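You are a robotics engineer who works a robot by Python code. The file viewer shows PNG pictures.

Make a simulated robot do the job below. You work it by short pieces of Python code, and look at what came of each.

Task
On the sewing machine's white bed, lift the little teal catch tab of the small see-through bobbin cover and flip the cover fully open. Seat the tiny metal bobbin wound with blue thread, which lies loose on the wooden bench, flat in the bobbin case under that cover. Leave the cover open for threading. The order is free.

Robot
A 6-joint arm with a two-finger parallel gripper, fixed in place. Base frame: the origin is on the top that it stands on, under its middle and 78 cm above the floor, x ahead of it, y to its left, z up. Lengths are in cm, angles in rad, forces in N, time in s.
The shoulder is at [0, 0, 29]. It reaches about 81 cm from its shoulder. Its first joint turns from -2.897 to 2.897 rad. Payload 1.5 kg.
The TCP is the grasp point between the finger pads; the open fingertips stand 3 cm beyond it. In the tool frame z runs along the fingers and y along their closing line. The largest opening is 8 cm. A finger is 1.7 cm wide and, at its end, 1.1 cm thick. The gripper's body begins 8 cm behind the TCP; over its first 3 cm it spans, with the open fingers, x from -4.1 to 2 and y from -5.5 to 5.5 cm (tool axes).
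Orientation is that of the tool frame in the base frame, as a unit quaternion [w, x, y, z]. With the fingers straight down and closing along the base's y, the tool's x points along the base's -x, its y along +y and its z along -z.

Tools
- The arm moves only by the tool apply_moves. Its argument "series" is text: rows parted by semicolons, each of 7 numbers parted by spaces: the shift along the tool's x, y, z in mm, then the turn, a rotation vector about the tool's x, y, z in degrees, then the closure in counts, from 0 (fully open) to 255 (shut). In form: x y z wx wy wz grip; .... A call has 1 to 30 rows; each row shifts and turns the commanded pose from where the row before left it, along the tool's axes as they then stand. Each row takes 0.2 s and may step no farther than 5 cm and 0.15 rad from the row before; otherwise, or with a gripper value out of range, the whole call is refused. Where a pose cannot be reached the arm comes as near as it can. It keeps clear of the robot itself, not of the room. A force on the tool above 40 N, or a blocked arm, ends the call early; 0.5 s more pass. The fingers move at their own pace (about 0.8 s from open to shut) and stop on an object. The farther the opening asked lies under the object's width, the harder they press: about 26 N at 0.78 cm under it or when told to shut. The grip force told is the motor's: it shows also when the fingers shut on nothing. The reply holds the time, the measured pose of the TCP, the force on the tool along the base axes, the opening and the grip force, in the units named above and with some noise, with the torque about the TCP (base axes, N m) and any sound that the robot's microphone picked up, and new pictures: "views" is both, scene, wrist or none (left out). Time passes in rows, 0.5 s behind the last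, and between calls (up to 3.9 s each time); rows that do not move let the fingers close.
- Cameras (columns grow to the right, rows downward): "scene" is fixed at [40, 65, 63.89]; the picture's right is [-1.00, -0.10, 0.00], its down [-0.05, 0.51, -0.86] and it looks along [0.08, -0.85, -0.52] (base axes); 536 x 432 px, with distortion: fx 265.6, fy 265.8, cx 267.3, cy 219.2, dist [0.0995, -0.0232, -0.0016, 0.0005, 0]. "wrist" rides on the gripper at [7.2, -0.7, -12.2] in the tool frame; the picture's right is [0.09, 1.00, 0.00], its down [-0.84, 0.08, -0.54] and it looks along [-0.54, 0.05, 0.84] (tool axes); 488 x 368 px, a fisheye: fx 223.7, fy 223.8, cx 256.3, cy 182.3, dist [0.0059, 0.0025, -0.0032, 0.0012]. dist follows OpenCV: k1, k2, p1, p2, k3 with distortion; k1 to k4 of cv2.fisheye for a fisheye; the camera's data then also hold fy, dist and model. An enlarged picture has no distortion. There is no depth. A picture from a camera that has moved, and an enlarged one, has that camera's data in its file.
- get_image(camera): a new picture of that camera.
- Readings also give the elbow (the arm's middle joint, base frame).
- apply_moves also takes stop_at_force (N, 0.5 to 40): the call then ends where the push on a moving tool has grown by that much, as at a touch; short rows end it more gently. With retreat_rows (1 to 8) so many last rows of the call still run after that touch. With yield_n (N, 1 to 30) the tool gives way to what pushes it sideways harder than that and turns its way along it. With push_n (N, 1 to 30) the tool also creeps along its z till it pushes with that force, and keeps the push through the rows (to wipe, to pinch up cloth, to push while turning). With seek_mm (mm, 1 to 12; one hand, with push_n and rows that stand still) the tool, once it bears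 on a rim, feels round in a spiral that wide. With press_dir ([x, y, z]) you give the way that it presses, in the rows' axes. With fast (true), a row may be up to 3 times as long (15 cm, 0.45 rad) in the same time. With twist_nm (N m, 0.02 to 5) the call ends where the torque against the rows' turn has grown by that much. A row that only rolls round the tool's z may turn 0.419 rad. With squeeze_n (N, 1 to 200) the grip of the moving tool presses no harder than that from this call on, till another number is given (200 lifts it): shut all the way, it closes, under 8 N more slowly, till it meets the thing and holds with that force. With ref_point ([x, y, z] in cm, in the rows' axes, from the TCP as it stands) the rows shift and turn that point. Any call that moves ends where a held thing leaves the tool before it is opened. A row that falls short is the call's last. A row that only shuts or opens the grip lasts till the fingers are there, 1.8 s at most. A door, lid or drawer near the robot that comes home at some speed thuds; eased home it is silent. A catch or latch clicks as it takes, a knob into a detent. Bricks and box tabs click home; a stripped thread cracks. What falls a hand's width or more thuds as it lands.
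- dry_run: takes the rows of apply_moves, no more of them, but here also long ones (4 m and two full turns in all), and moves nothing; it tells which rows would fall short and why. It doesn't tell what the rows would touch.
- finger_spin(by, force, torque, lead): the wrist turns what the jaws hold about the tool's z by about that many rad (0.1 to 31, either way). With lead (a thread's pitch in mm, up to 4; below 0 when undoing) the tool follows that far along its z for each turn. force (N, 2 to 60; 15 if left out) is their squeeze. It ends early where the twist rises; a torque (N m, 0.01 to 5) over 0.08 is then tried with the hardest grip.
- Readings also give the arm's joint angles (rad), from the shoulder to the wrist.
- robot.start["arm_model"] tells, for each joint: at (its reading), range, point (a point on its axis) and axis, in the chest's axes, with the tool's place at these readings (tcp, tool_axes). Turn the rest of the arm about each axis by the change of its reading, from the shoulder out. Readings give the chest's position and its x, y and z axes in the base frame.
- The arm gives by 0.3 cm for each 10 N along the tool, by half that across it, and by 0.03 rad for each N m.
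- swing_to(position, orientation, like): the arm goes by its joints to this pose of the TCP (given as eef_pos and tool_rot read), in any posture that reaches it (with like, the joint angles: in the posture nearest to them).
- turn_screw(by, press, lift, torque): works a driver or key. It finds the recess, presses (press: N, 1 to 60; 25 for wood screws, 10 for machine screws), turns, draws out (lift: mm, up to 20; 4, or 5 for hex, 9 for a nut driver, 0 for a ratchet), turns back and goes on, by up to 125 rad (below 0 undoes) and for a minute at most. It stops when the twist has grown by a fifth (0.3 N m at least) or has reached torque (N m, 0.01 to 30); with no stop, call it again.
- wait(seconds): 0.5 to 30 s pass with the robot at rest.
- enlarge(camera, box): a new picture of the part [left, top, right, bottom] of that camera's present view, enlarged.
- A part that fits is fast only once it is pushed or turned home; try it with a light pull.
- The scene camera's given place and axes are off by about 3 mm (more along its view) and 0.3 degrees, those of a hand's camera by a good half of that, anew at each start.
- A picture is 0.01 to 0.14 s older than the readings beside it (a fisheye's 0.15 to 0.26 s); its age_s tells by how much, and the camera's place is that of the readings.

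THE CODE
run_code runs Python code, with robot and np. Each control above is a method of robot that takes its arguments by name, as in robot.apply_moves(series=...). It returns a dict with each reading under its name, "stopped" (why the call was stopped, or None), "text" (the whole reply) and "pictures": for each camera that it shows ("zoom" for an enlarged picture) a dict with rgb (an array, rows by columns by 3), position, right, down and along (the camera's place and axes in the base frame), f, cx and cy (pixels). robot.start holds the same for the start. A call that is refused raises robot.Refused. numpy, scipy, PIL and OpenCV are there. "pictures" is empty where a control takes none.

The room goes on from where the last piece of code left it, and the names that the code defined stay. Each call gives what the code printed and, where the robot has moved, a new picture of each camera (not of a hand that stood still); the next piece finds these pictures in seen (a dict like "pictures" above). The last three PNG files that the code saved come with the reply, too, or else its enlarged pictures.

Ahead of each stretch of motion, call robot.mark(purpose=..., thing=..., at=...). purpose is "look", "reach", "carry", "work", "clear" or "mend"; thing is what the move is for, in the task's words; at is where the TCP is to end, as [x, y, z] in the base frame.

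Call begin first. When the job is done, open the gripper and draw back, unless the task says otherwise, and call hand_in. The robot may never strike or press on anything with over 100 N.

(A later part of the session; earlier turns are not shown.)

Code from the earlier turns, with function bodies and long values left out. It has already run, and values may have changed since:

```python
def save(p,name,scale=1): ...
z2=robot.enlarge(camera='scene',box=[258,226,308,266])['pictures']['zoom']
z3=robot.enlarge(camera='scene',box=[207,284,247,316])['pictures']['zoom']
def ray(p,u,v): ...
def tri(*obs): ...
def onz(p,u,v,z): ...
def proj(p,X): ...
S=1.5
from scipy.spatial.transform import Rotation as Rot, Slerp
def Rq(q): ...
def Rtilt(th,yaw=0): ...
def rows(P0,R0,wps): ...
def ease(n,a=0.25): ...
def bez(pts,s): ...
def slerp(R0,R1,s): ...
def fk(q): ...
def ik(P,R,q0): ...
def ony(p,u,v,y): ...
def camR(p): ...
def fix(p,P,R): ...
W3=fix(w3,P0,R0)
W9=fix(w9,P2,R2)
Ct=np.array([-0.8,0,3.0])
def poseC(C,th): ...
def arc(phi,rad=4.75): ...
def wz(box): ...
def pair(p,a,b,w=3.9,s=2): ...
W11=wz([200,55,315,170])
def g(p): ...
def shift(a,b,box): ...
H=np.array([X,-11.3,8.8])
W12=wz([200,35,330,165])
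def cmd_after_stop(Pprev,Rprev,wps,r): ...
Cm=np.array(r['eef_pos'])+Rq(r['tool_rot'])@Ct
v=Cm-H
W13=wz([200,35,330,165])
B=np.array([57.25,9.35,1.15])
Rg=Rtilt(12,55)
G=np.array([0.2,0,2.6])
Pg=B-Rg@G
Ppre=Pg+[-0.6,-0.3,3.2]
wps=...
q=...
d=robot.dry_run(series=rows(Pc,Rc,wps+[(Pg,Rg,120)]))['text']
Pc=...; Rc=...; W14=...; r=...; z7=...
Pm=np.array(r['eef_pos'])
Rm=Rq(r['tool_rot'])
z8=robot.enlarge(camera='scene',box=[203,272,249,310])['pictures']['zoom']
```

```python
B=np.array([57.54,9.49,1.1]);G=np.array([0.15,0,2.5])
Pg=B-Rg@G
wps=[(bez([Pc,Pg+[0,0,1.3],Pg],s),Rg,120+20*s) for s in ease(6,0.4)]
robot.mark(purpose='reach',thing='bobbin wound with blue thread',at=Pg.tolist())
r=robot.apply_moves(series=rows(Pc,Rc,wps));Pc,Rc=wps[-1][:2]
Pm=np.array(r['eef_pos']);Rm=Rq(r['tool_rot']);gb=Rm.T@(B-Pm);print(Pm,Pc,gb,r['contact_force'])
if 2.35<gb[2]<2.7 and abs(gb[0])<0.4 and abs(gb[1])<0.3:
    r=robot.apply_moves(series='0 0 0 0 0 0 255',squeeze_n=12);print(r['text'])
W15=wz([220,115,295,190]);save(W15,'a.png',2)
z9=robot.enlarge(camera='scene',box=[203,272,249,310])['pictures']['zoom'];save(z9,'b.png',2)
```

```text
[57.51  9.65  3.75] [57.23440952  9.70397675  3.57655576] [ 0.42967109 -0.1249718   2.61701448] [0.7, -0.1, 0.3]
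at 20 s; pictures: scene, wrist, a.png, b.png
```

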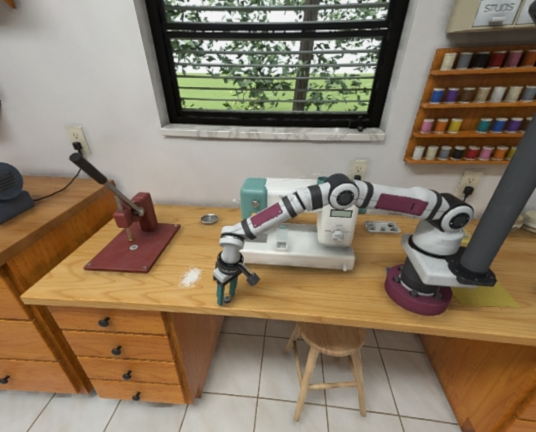

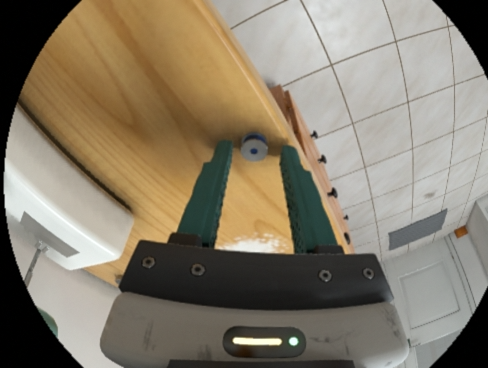

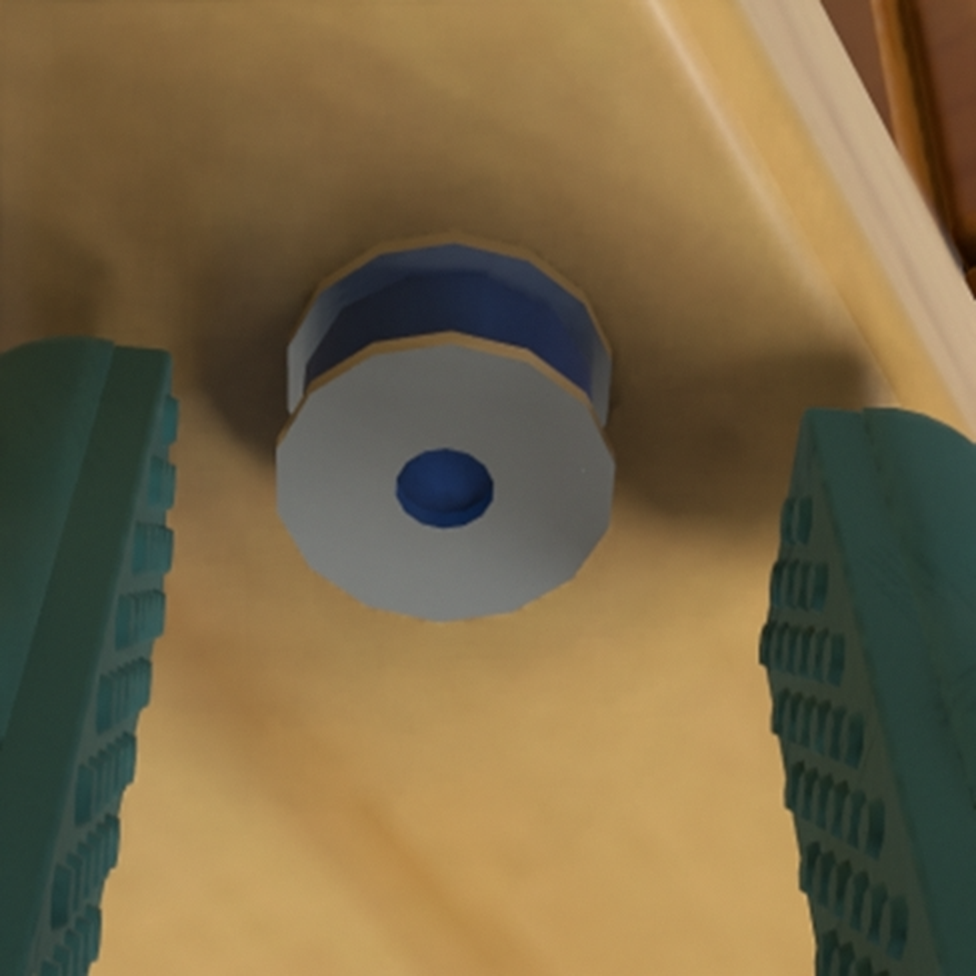

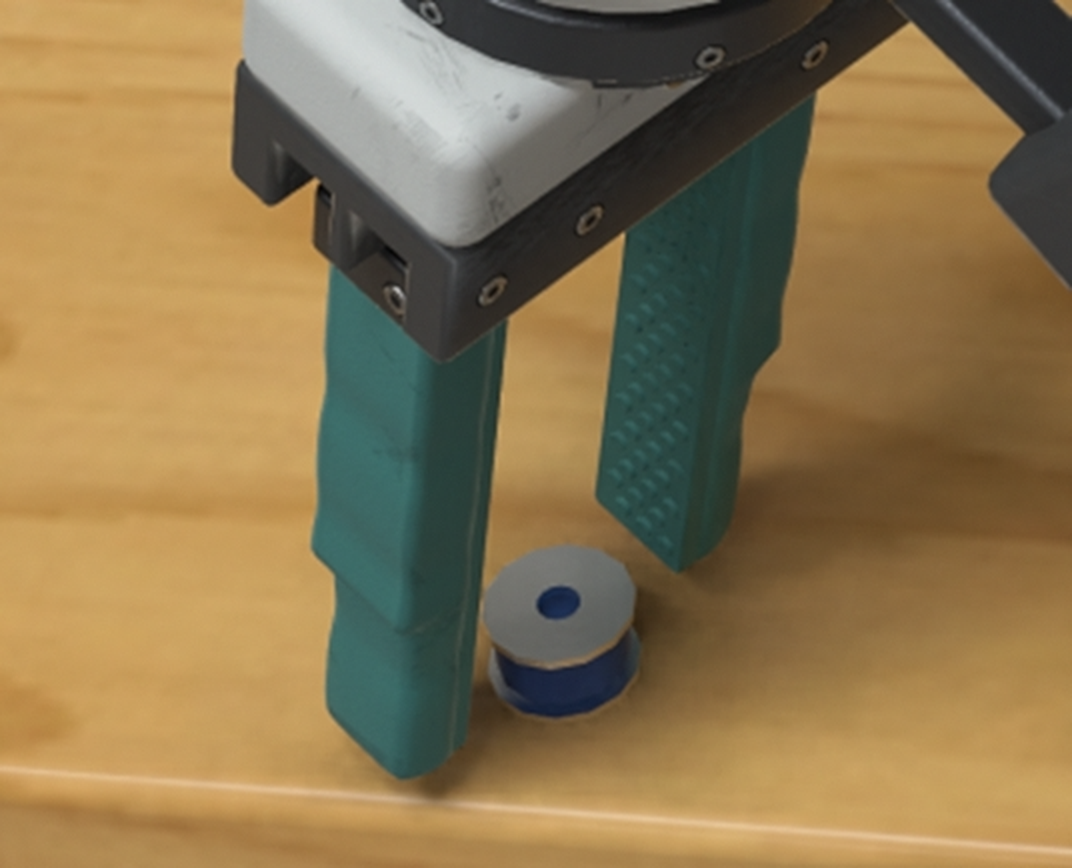

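```python
print(Rm.T@(onz(W15,445/2,487/2,1.1)-Pm))
Pn=Pc+Rc@[0.2,-0.1,0.02]
wps=[(Pn,Rg,140),(Pn,Rg,255)]
r=robot.apply_moves(series=rows(Pc,Rc,wps),squeeze_n=12);print(r['text']);Pc=Pn
Pm=np.array(r['eef_pos']);Rm=Rq(r['tool_rot']);gb=Rm.T@(B-Pm);print(Pm,Pc,gb)
W16=wz([220,115,295,190]);save(W16,'a.png',2)
z9=robot.enlarge(camera='scene',box=[203,272,249,310])['pictures']['zoom'];save(z9,'b.png',2)
```

```text
[ 0.33825157 -0.2061414   2.63582845]
clock: 21.7
eef_pos: [57.01, 9.67, 3.71]
tool_rot: [0.1, 0.299, 0.948, -0.029]
contact_force: [1.3, -0.2, -0.1]
ft_torque: [0.0, 0.01, -0.01]
grip_width: 1.94
gripper_force: 12.5
joint angles: [-0.227, 1.192, 0.0, 0.906, -0.476, 1.061, 0.66]
elbow: [28.01, 6.82, 37.24]
joints allow a turn about the tool's z of: [2.269, -3.665]
chest position: [-0.08, 0.1, 28.96]
chest axes: [[1.0, 0.0, 0.0], [0.0, 1.0, 0.0], [0.0, 0.0, 1.0]]
[57.01  9.67  3.71] [57.02020779  9.73188497  3.51541047] [0.01505945 0.14379176 2.66542626]
at 22 s; pictures: scene, wrist, a.png, b.png
```

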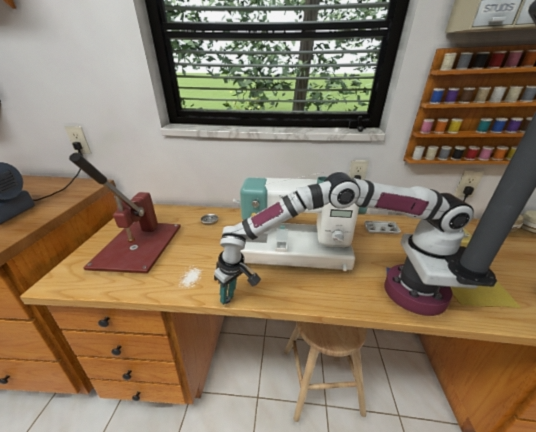

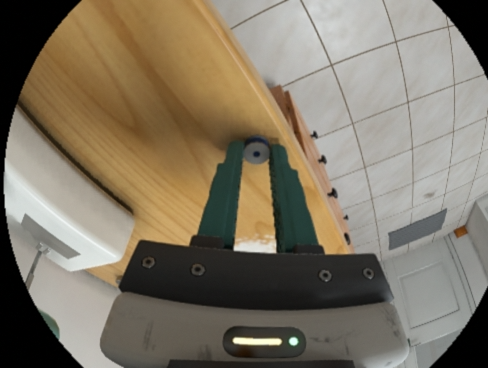

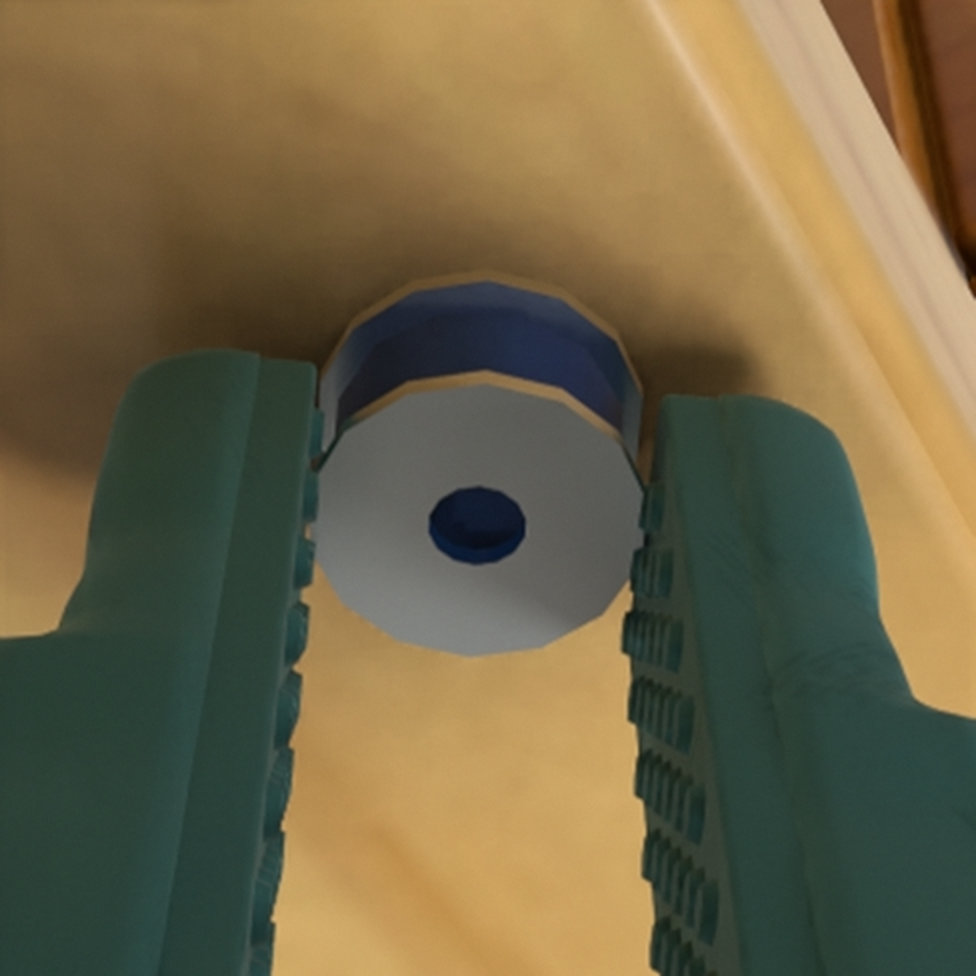

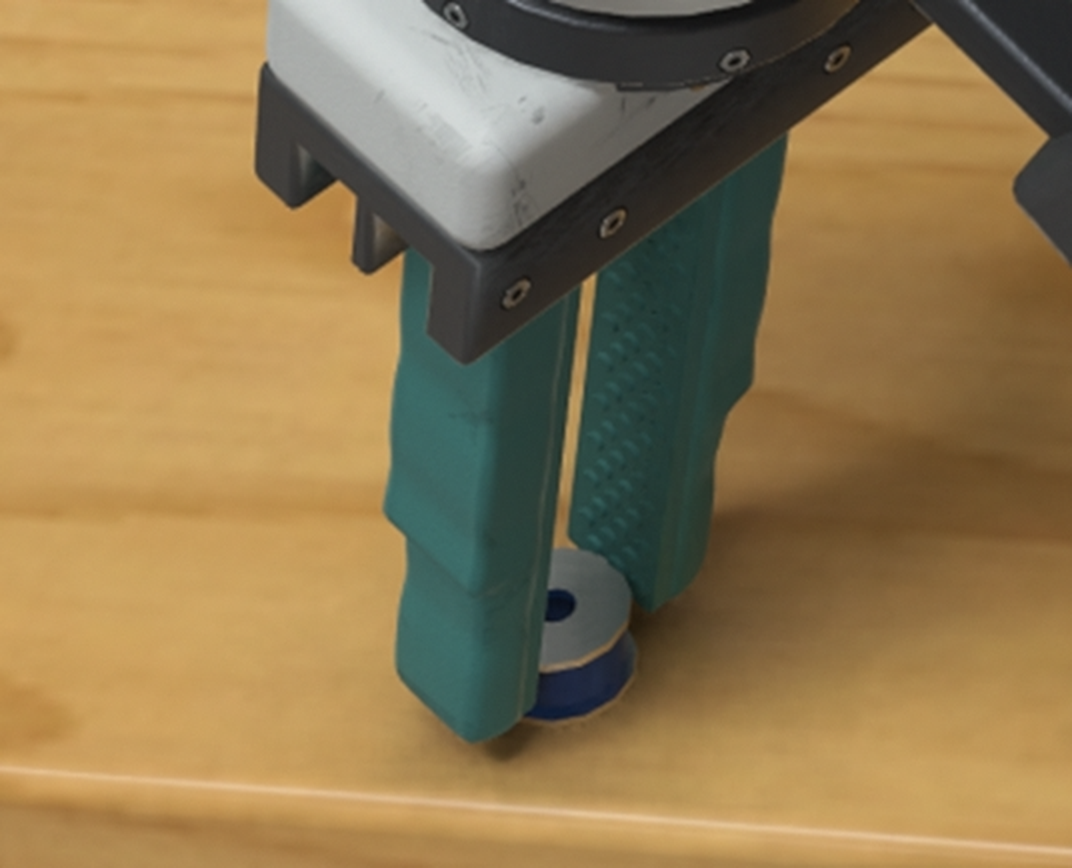

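```python
gb=np.array([0.03,0,2.66]);Rp=Rtilt(12)
Ph=np.array([42.03,-9.25,11.1])-Rp@gb
wps=[(bez([Pc,Pc+[-1,0,11],Ph+[1,5,4],Ph],s),slerp(Rc,Rp,np.clip((s-0.05)/0.88,0,1)),255) for s in ease(20,0.3)]
boxes={'arm':([20,-24,19.5],[48,-12.5,28.5]),'head':([46.9,-24,14],[57,-11.3,28.5]),'knobs':([49.5,-12,16.5],[53.2,-10.2,25.2]),'pillar':([18,-24,7],[33,-7,26]),'bed':([18,-25,0],[59,-6.6,7.1]),'case':([40,-11.6,7],[44,-7,8.65])}
hand=[[x,y,z] for x in(-4.1,2) for y in(-5.5,0,5.5) for z in(-8,-11,-14)]+[[x,y,3.8] for x in(-1,1) for y in(-2,2)]+[[10,0,-12]]
for n,(lo,hi) in boxes.items():
    print(n,round(min(np.linalg.norm(np.maximum(0,np.maximum(np.array(lo)-(p+rr@h),(p+rr@h)-np.array(hi)))) for p,rr,_ in wps for h in np.array(hand)),2))
d=robot.dry_run(series=rows(Pc,Rc,wps))['text'];print(d)
ok=all(min(np.linalg.norm(np.maximum(0,np.maximum(np.array(lo)-(p+rr@h),(p+rr@h)-np.array(hi)))) for p,rr,_ in wps for h in np.array(hand))>0.15 for lo,hi in boxes.values())
if ok and 'every row' in d:
    robot.mark(purpose='carry',thing='bobbin wound with blue thread',at=(Ph+[0,-0.1,-1.9]).tolist())
    r=robot.apply_moves(series=rows(Pc,Rc,wps+[wps[-1]]));print(r['text']);Pc,Rc=wps[-1][:2];print(Pc)
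    W17=wz([210,85,310,185]);save(W17,'a.png',2)
    z10=robot.enlarge(camera='scene',box=[243,185,328,262])['pictures']['zoom'];save(z10,'b.png',2)
```

```text
arm 1.43
head 0.23
knobs 1.6
pillar 3.53
bed 2.68
case 1.13
every row is in reach
clock: 26.0
eef_pos: [42.13, -8.59, 13.75]
tool_rot: [0.073, 0.704, 0.703, -0.07]
contact_force: [-0.1, -0.3, -0.4]
ft_torque: [-0.01, 0.01, -0.03]
grip_width: 1.94
gripper_force: 12.2
joint angles: [0.098, 0.595, 0.0, 1.698, -0.534, 0.984, 1.393]
elbow: [19.11, -1.87, 52.21]
joints allow a turn about the tool's z of: [1.571, -4.363]
chest position: [-0.08, 0.1, 28.96]
chest axes: [[1.0, 0.0, 0.0], [0.0, 1.0, 0.0], [0.0, 0.0, 1.0]]
[42.03       -8.72629933 13.70810997]
at 26 s; pictures: scene, wrist, a.png, b.png
```

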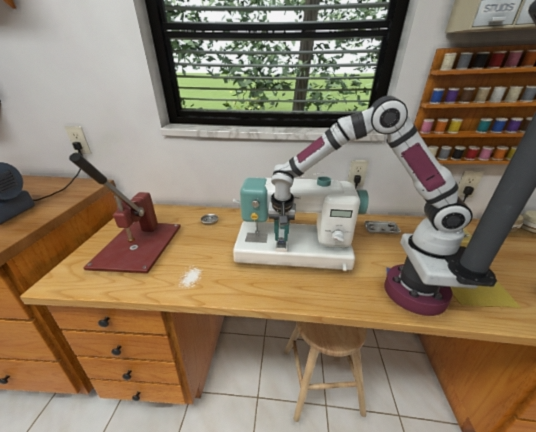

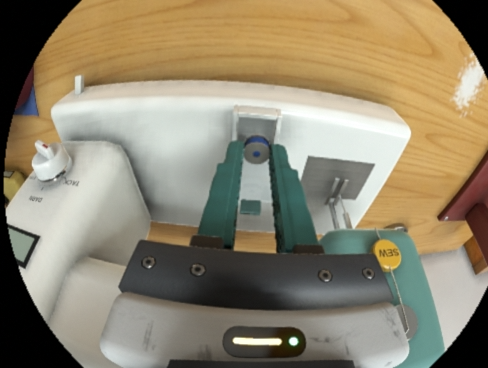

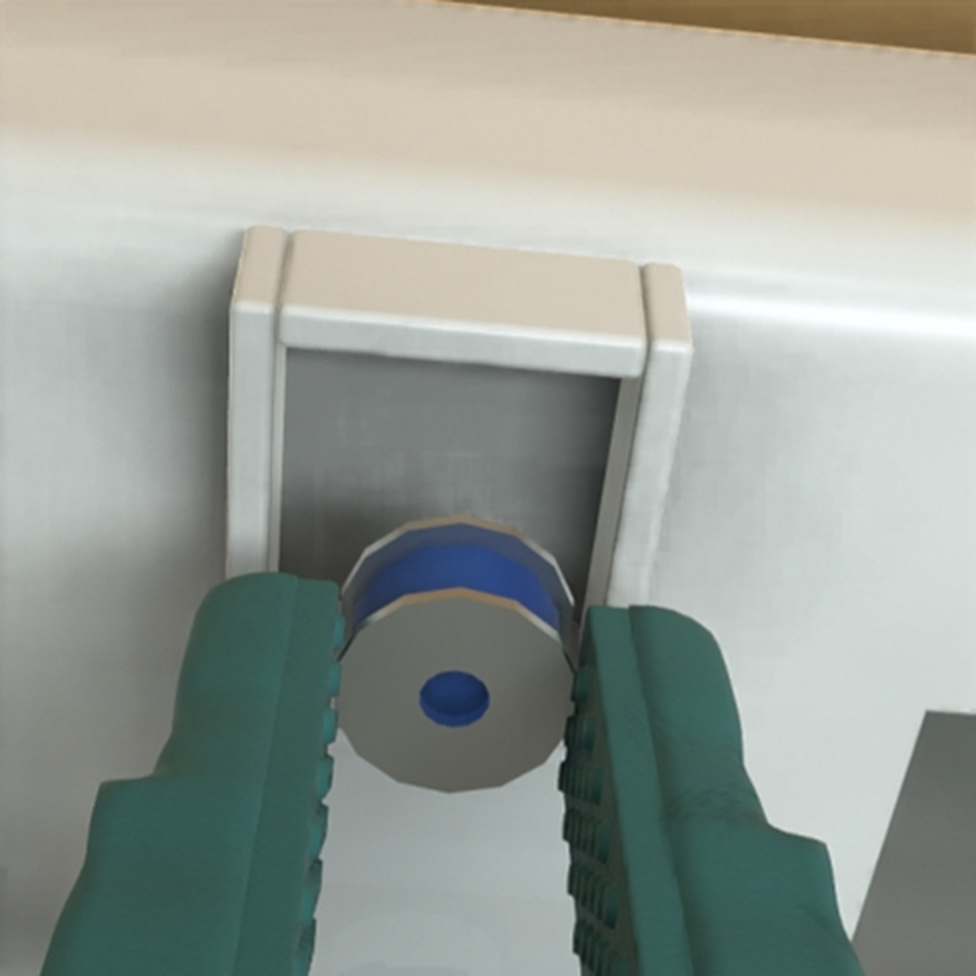

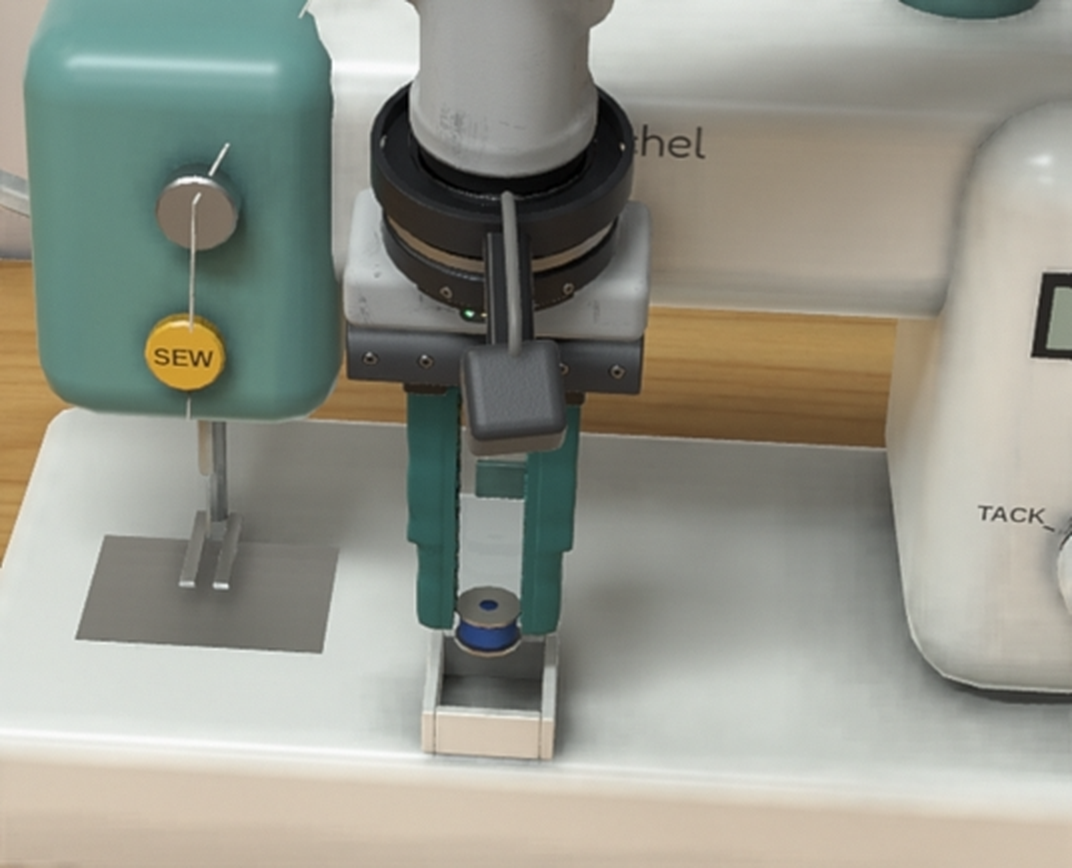

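```python
Pm=np.array(r['eef_pos']);Rm=Rq(r['tool_rot'])
print(pair(W17,(230,307),(692,347)),onz(W17,230/2,307/2,8.6),onz(W17,692/2,347/2,8.6))
print(tri((W17,230/2,307/2),(W11,306/2,211/2)),tri((W17,692/2,347/2),(W11,772/2,259/2)))
print(tri((W17,230/2,307/2),(W9,162/2,547/2)),tri((W17,692/2,347/2),(W9,805/2,602/2)))
print('inner front',onz(W17,281/2,345/2,8.6),onz(W17,640/2,378/2,8.6))
Bt=Pm+Rm@gb;print('bobbin',Bt,onz(W17,454/2,698/2,Bt[2]),'low corner',Pm+Rm@[.85,0,3])
```

```text
(array([40.06, -7.13,  8.52]), array([43.96, -7.12,  8.51])) [40.07 -7.09  8.6 ] [43.94 -7.07  8.6 ]
(array([40.14, -6.95,  8.88]), array([0.05, 0.05])) (array([43.94, -6.92,  8.89]), array([0.04, 0.04]))
(array([40.06, -7.08,  8.61]), array([0., 0.])) (array([43.96, -7.08,  8.59]), array([0.01, 0.01]))
inner front [40.5  -7.39  8.6 ] [43.55 -7.4   8.6 ]
bobbin [42.14090197 -9.09578721 11.13837973] [42.14 -9.01 11.14] low corner [42.14379386 -8.36096097 10.64036162]
at 26 s; pictures: none, as the robot has not moved
```

```python
Pn=Pc+[-0.06,-0.1,-1.97]
wps=[(Pc+(Pn-Pc)*s,Rc,255) for s in (0.1,0.3,0.52,0.72,0.86,0.95,1.0)]
robot.mark(purpose='carry',thing='bobbin wound with blue thread',at=Pn.tolist())
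r=robot.apply_moves(series=rows(Pc,Rc,wps),stop_at_force=3);print(r['text'])
Pc,Rc=cmd_after_stop(Pc,Rc,wps,r) if r['stopped'] else wps[-1][:2]
Pm=np.array(r['eef_pos']);Rm=Rq(r['tool_rot']);print('bobbin',Pm+Rm@gb,'low corner',Pm+Rm@[.85,0,3])
W18=wz([215,100,305,190]);save(W18,'a.png',2)
z11=robot.enlarge(camera='scene',box=[258,218,308,262])['pictures']['zoom'];save(z11,'b.png',1.5)
```

```text
clock: 27.6
eef_pos: [41.92, -8.92, 11.72]
tool_rot: [0.073, 0.703, 0.704, -0.07]
contact_force: [0.4, -1.2, 0.1]
ft_torque: [0.02, -0.01, 0.02]
grip_width: 1.94
gripper_force: 12.2
joint angles: [0.103, 0.632, 0.0, 1.721, -0.529, 0.916, 1.431]
elbow: [19.81, -2.12, 51.33]
joints allow a turn about the tool's z of: [1.571, -4.363]
chest position: [-0.08, 0.1, 28.96]
chest axes: [[1.0, 0.0, 0.0], [0.0, 1.0, 0.0], [0.0, 0.0, 1.0]]
bobbin [41.93157827 -9.42577125  9.10837955] low corner [41.93226004 -8.69094297  8.61035652]
at 28 s; pictures: scene, wrist, a.png, b.png
```

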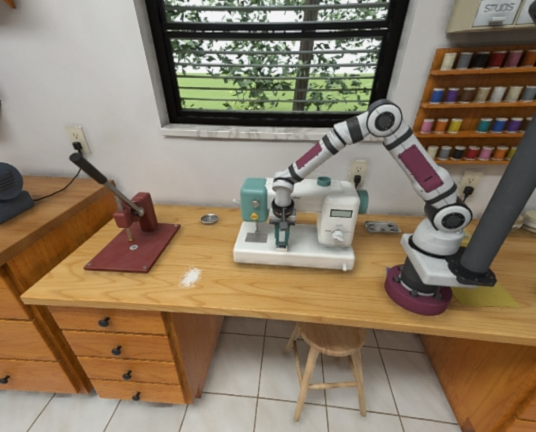

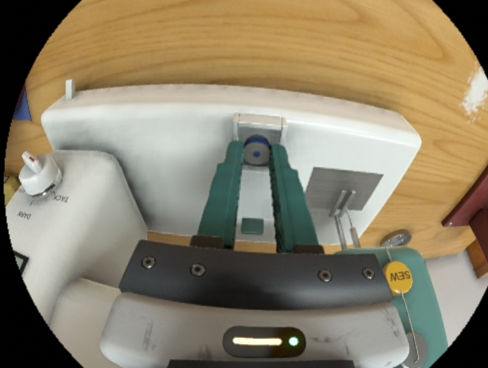

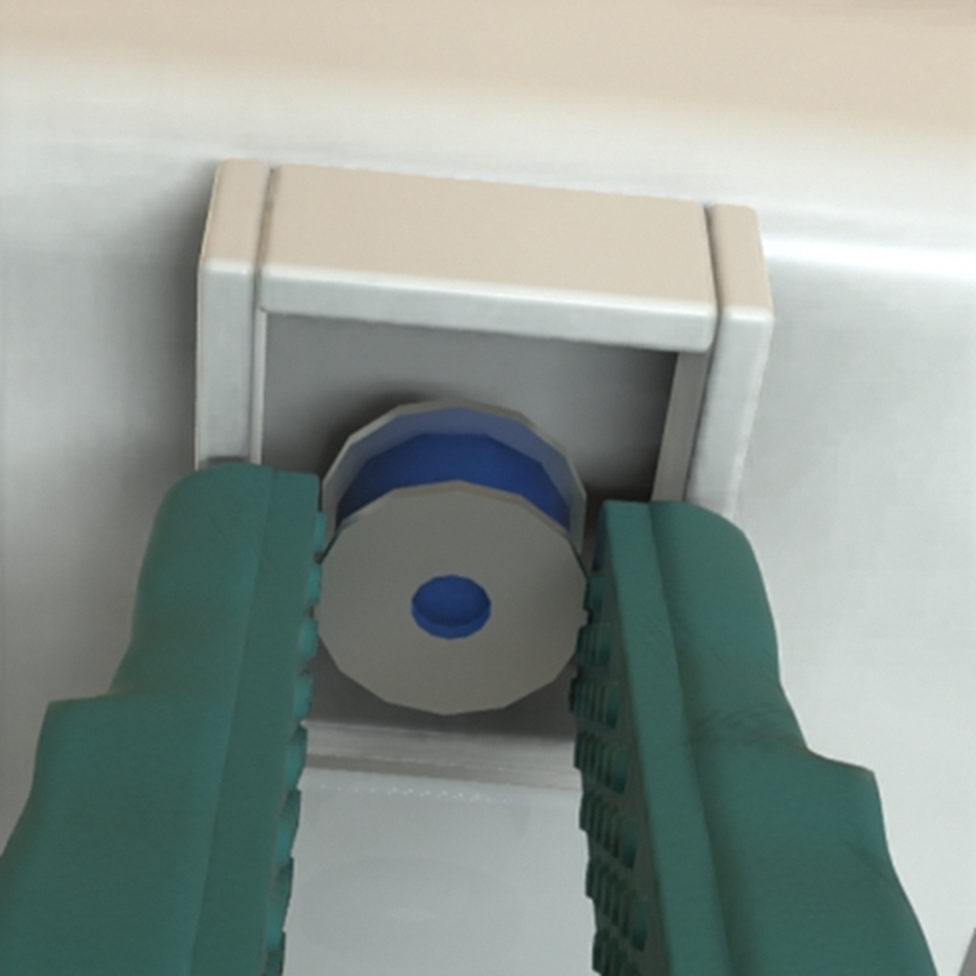

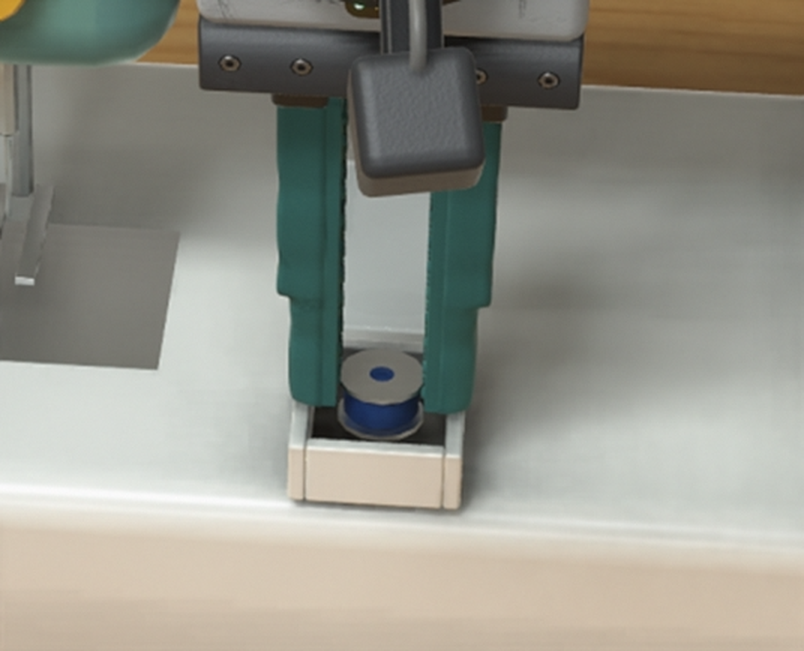

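```python
robot.mark(purpose='clear',thing='bobbin wound with blue thread',at=Pc.tolist())
r=robot.apply_moves(series='0 0 0 0 0 0 165');print(r['text'])
W19=wz([215,100,305,190]);save(W19,'a.png',2)
z12=robot.enlarge(camera='scene',box=[258,218,308,262])['pictures']['zoom'];save(z12,'b.png',1.5)
```

```text
clock: 28.2
eef_pos: [41.92, -8.92, 11.72]
tool_rot: [0.073, 0.703, 0.704, -0.07]
contact_force: [-0.3, 0.2, 0.2]
mean force: [-0.04, 0.13, 0.16]
ft_torque: [0.03, -0.02, -0.02]
grip_width: 2.79
gripper_force: 0.1
joint angles: [0.103, 0.632, 0.0, 1.721, -0.529, 0.915, 1.431]
elbow: [19.81, -2.12, 51.33]
joints allow a turn about the tool's z of: [1.571, -4.363]
chest position: [-0.08, 0.1, 28.96]
chest axes: [[1.0, 0.0, 0.0], [0.0, 1.0, 0.0], [0.0, 0.0, 1.0]]
at 28 s; pictures: scene, wrist, a.png, b.png
```

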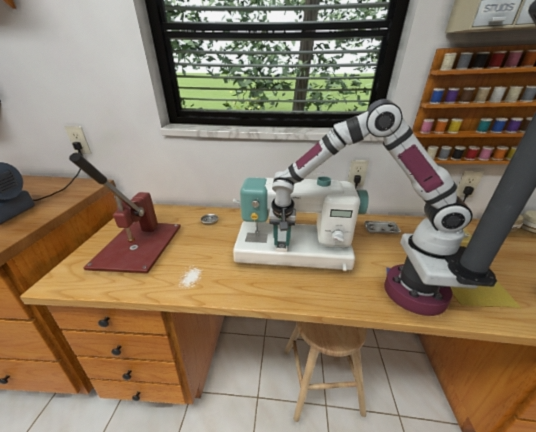

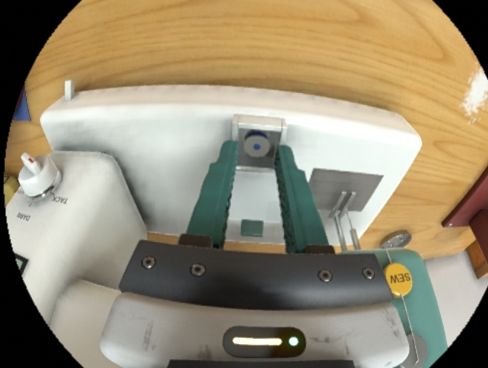

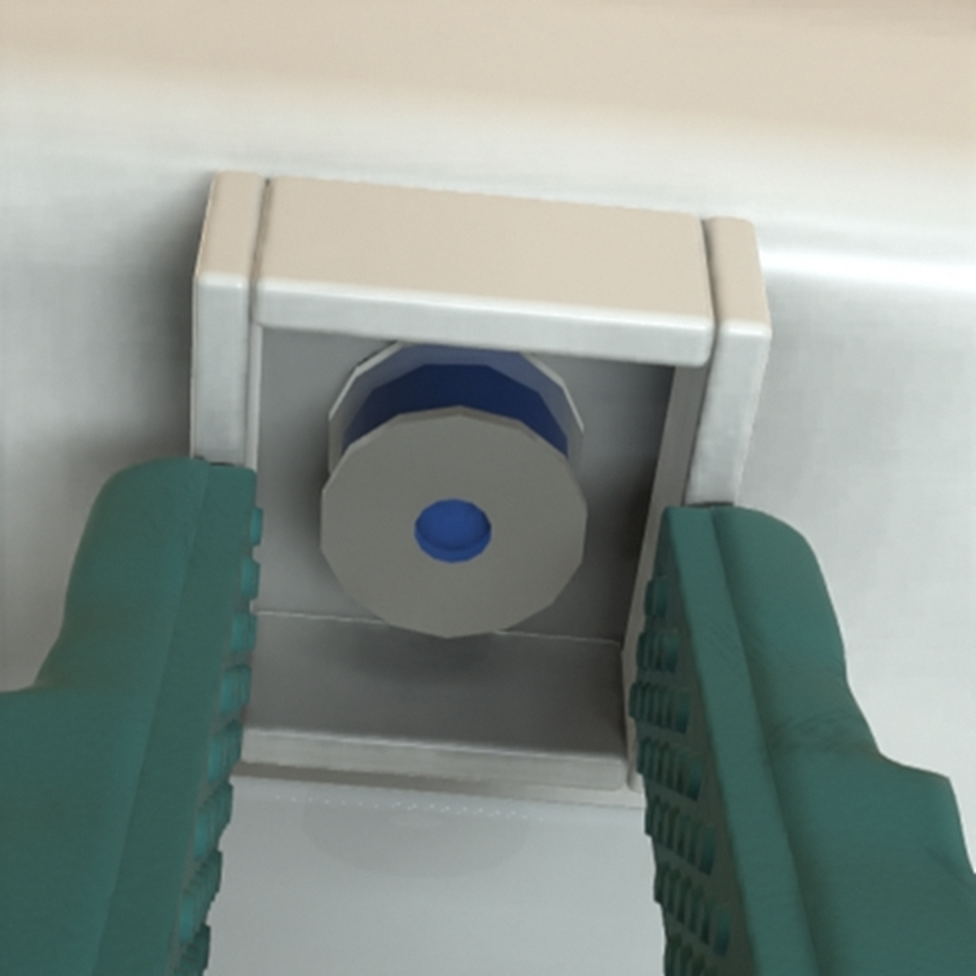

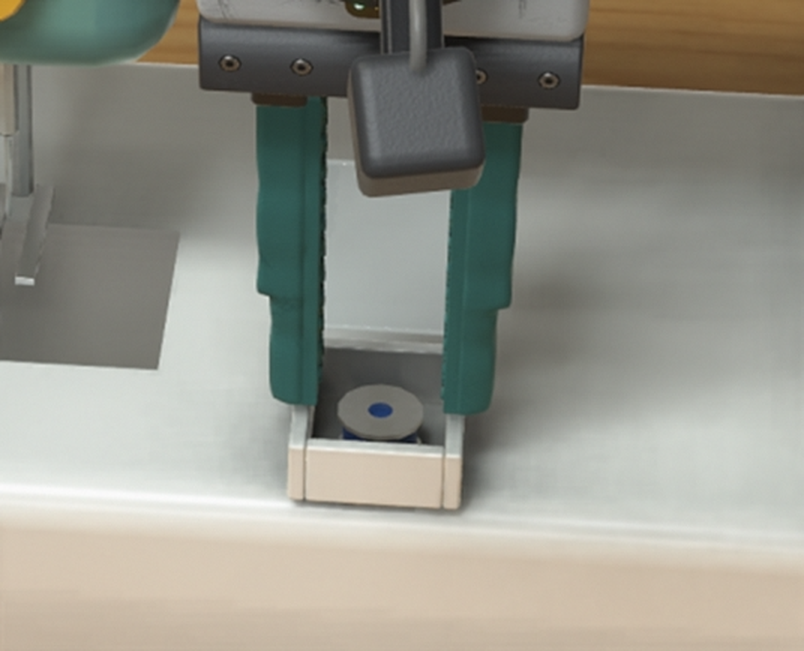

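```python
Pn=Pc+[-5,14,14]
wps=[(bez([Pc,Pc+[0,4,6],Pn],s),Rc,165*(1-np.clip((s-0.2)/0.55,0,1))) for s in ease(11,0.35)]
robot.mark(purpose='clear',thing='bobbin case',at=Pn.tolist())
r=robot.apply_moves(series=rows(Pc,Rc,wps));print(r['text']);Pc=Pn
z13=robot.enlarge(camera='scene',box=[258,218,308,262])['pictures']['zoom'];save(z13,'a.png',1.5)
z14=robot.enlarge(camera='scene',box=[225,165,375,285])['pictures']['zoom'];save(z14,'b.png',1.5)
print('cover shift px',shift(z7,z13,(190,65,330,130)),'bobbin shift px',shift(z12,z13,(220,252,288,292)))
W20=wz([240,150,340,250]);save(W20,'c.png',1.5)
```

```text
clock: 30.7
eef_pos: [37.06, 4.91, 26.01]
tool_rot: [0.073, 0.703, 0.704, -0.07]
contact_force: [-0.7, 0.0, 1.2]
ft_torque: [-0.01, 0.0, 0.02]
grip_width: 7.98
gripper_force: 0.0
joint angles: [-0.25, 0.288, 0.0, 1.71, -0.616, 1.417, 1.496]
elbow: [11.04, 2.69, 56.83]
joints allow a turn about the tool's z of: [1.396, -4.363]
chest position: [-0.08, 0.1, 28.96]
chest axes: [[1.0, 0.0, 0.0], [0.0, 1.0, 0.0], [0.0, 0.0, 1.0]]
cover shift px [-6.437423   5.1227694] bobbin shift px [-0.4263207 -0.7169734]
at 31 s; pictures: scene, wrist, a.png, b.png, c.png
```

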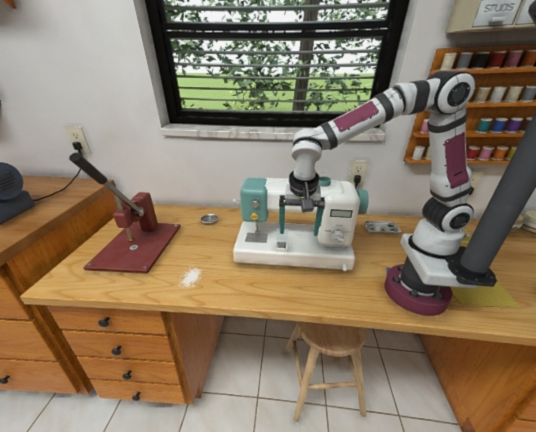

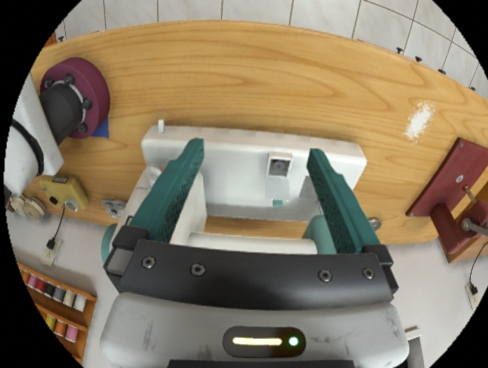

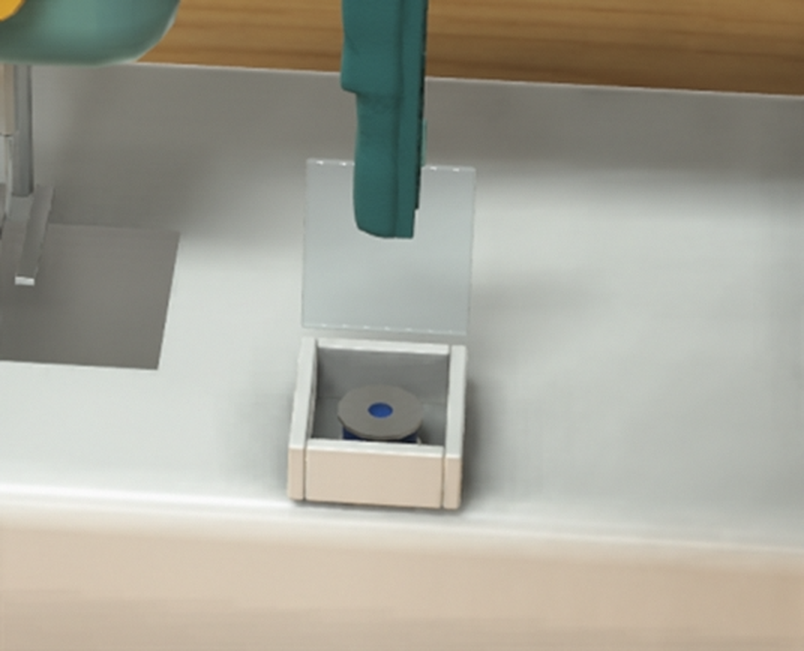

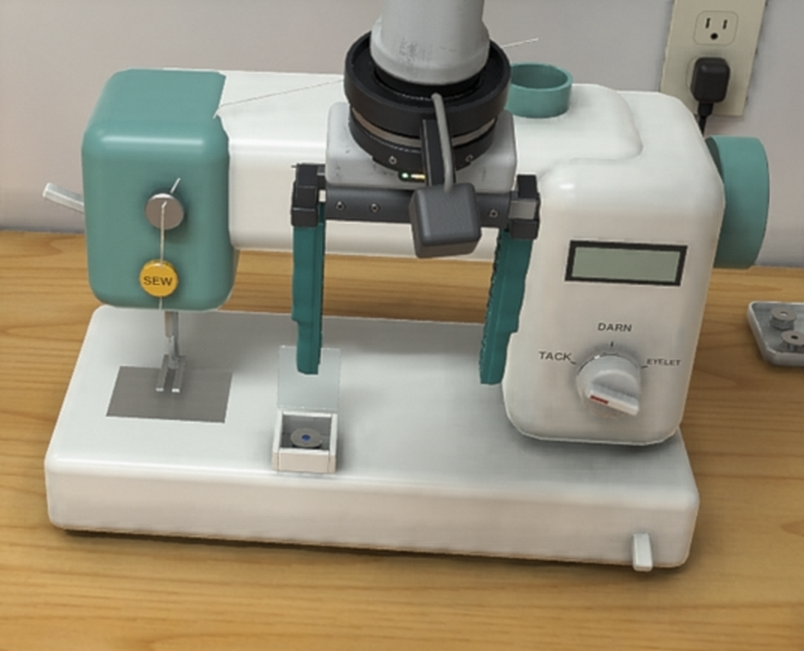

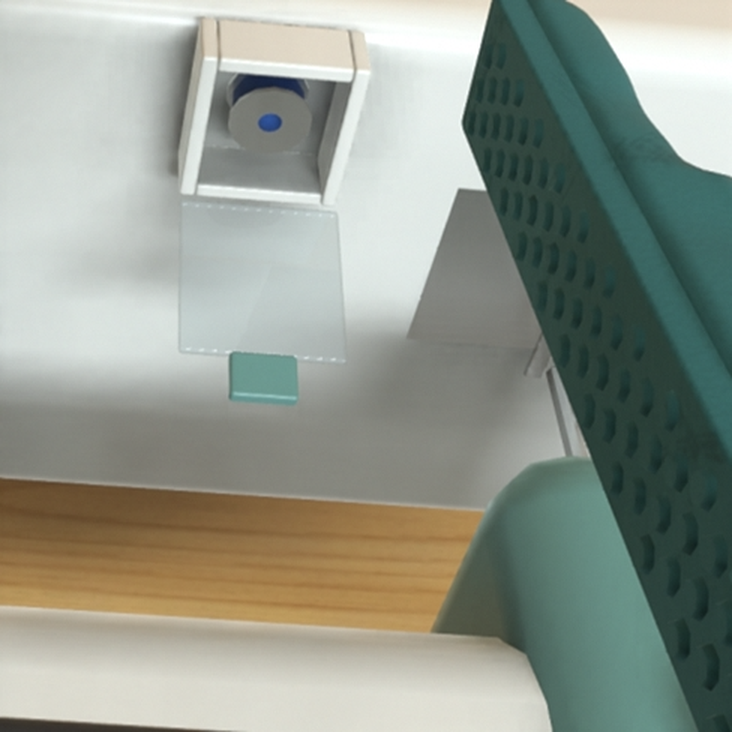

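Request:
hand_in()

```text
Handed in.
```

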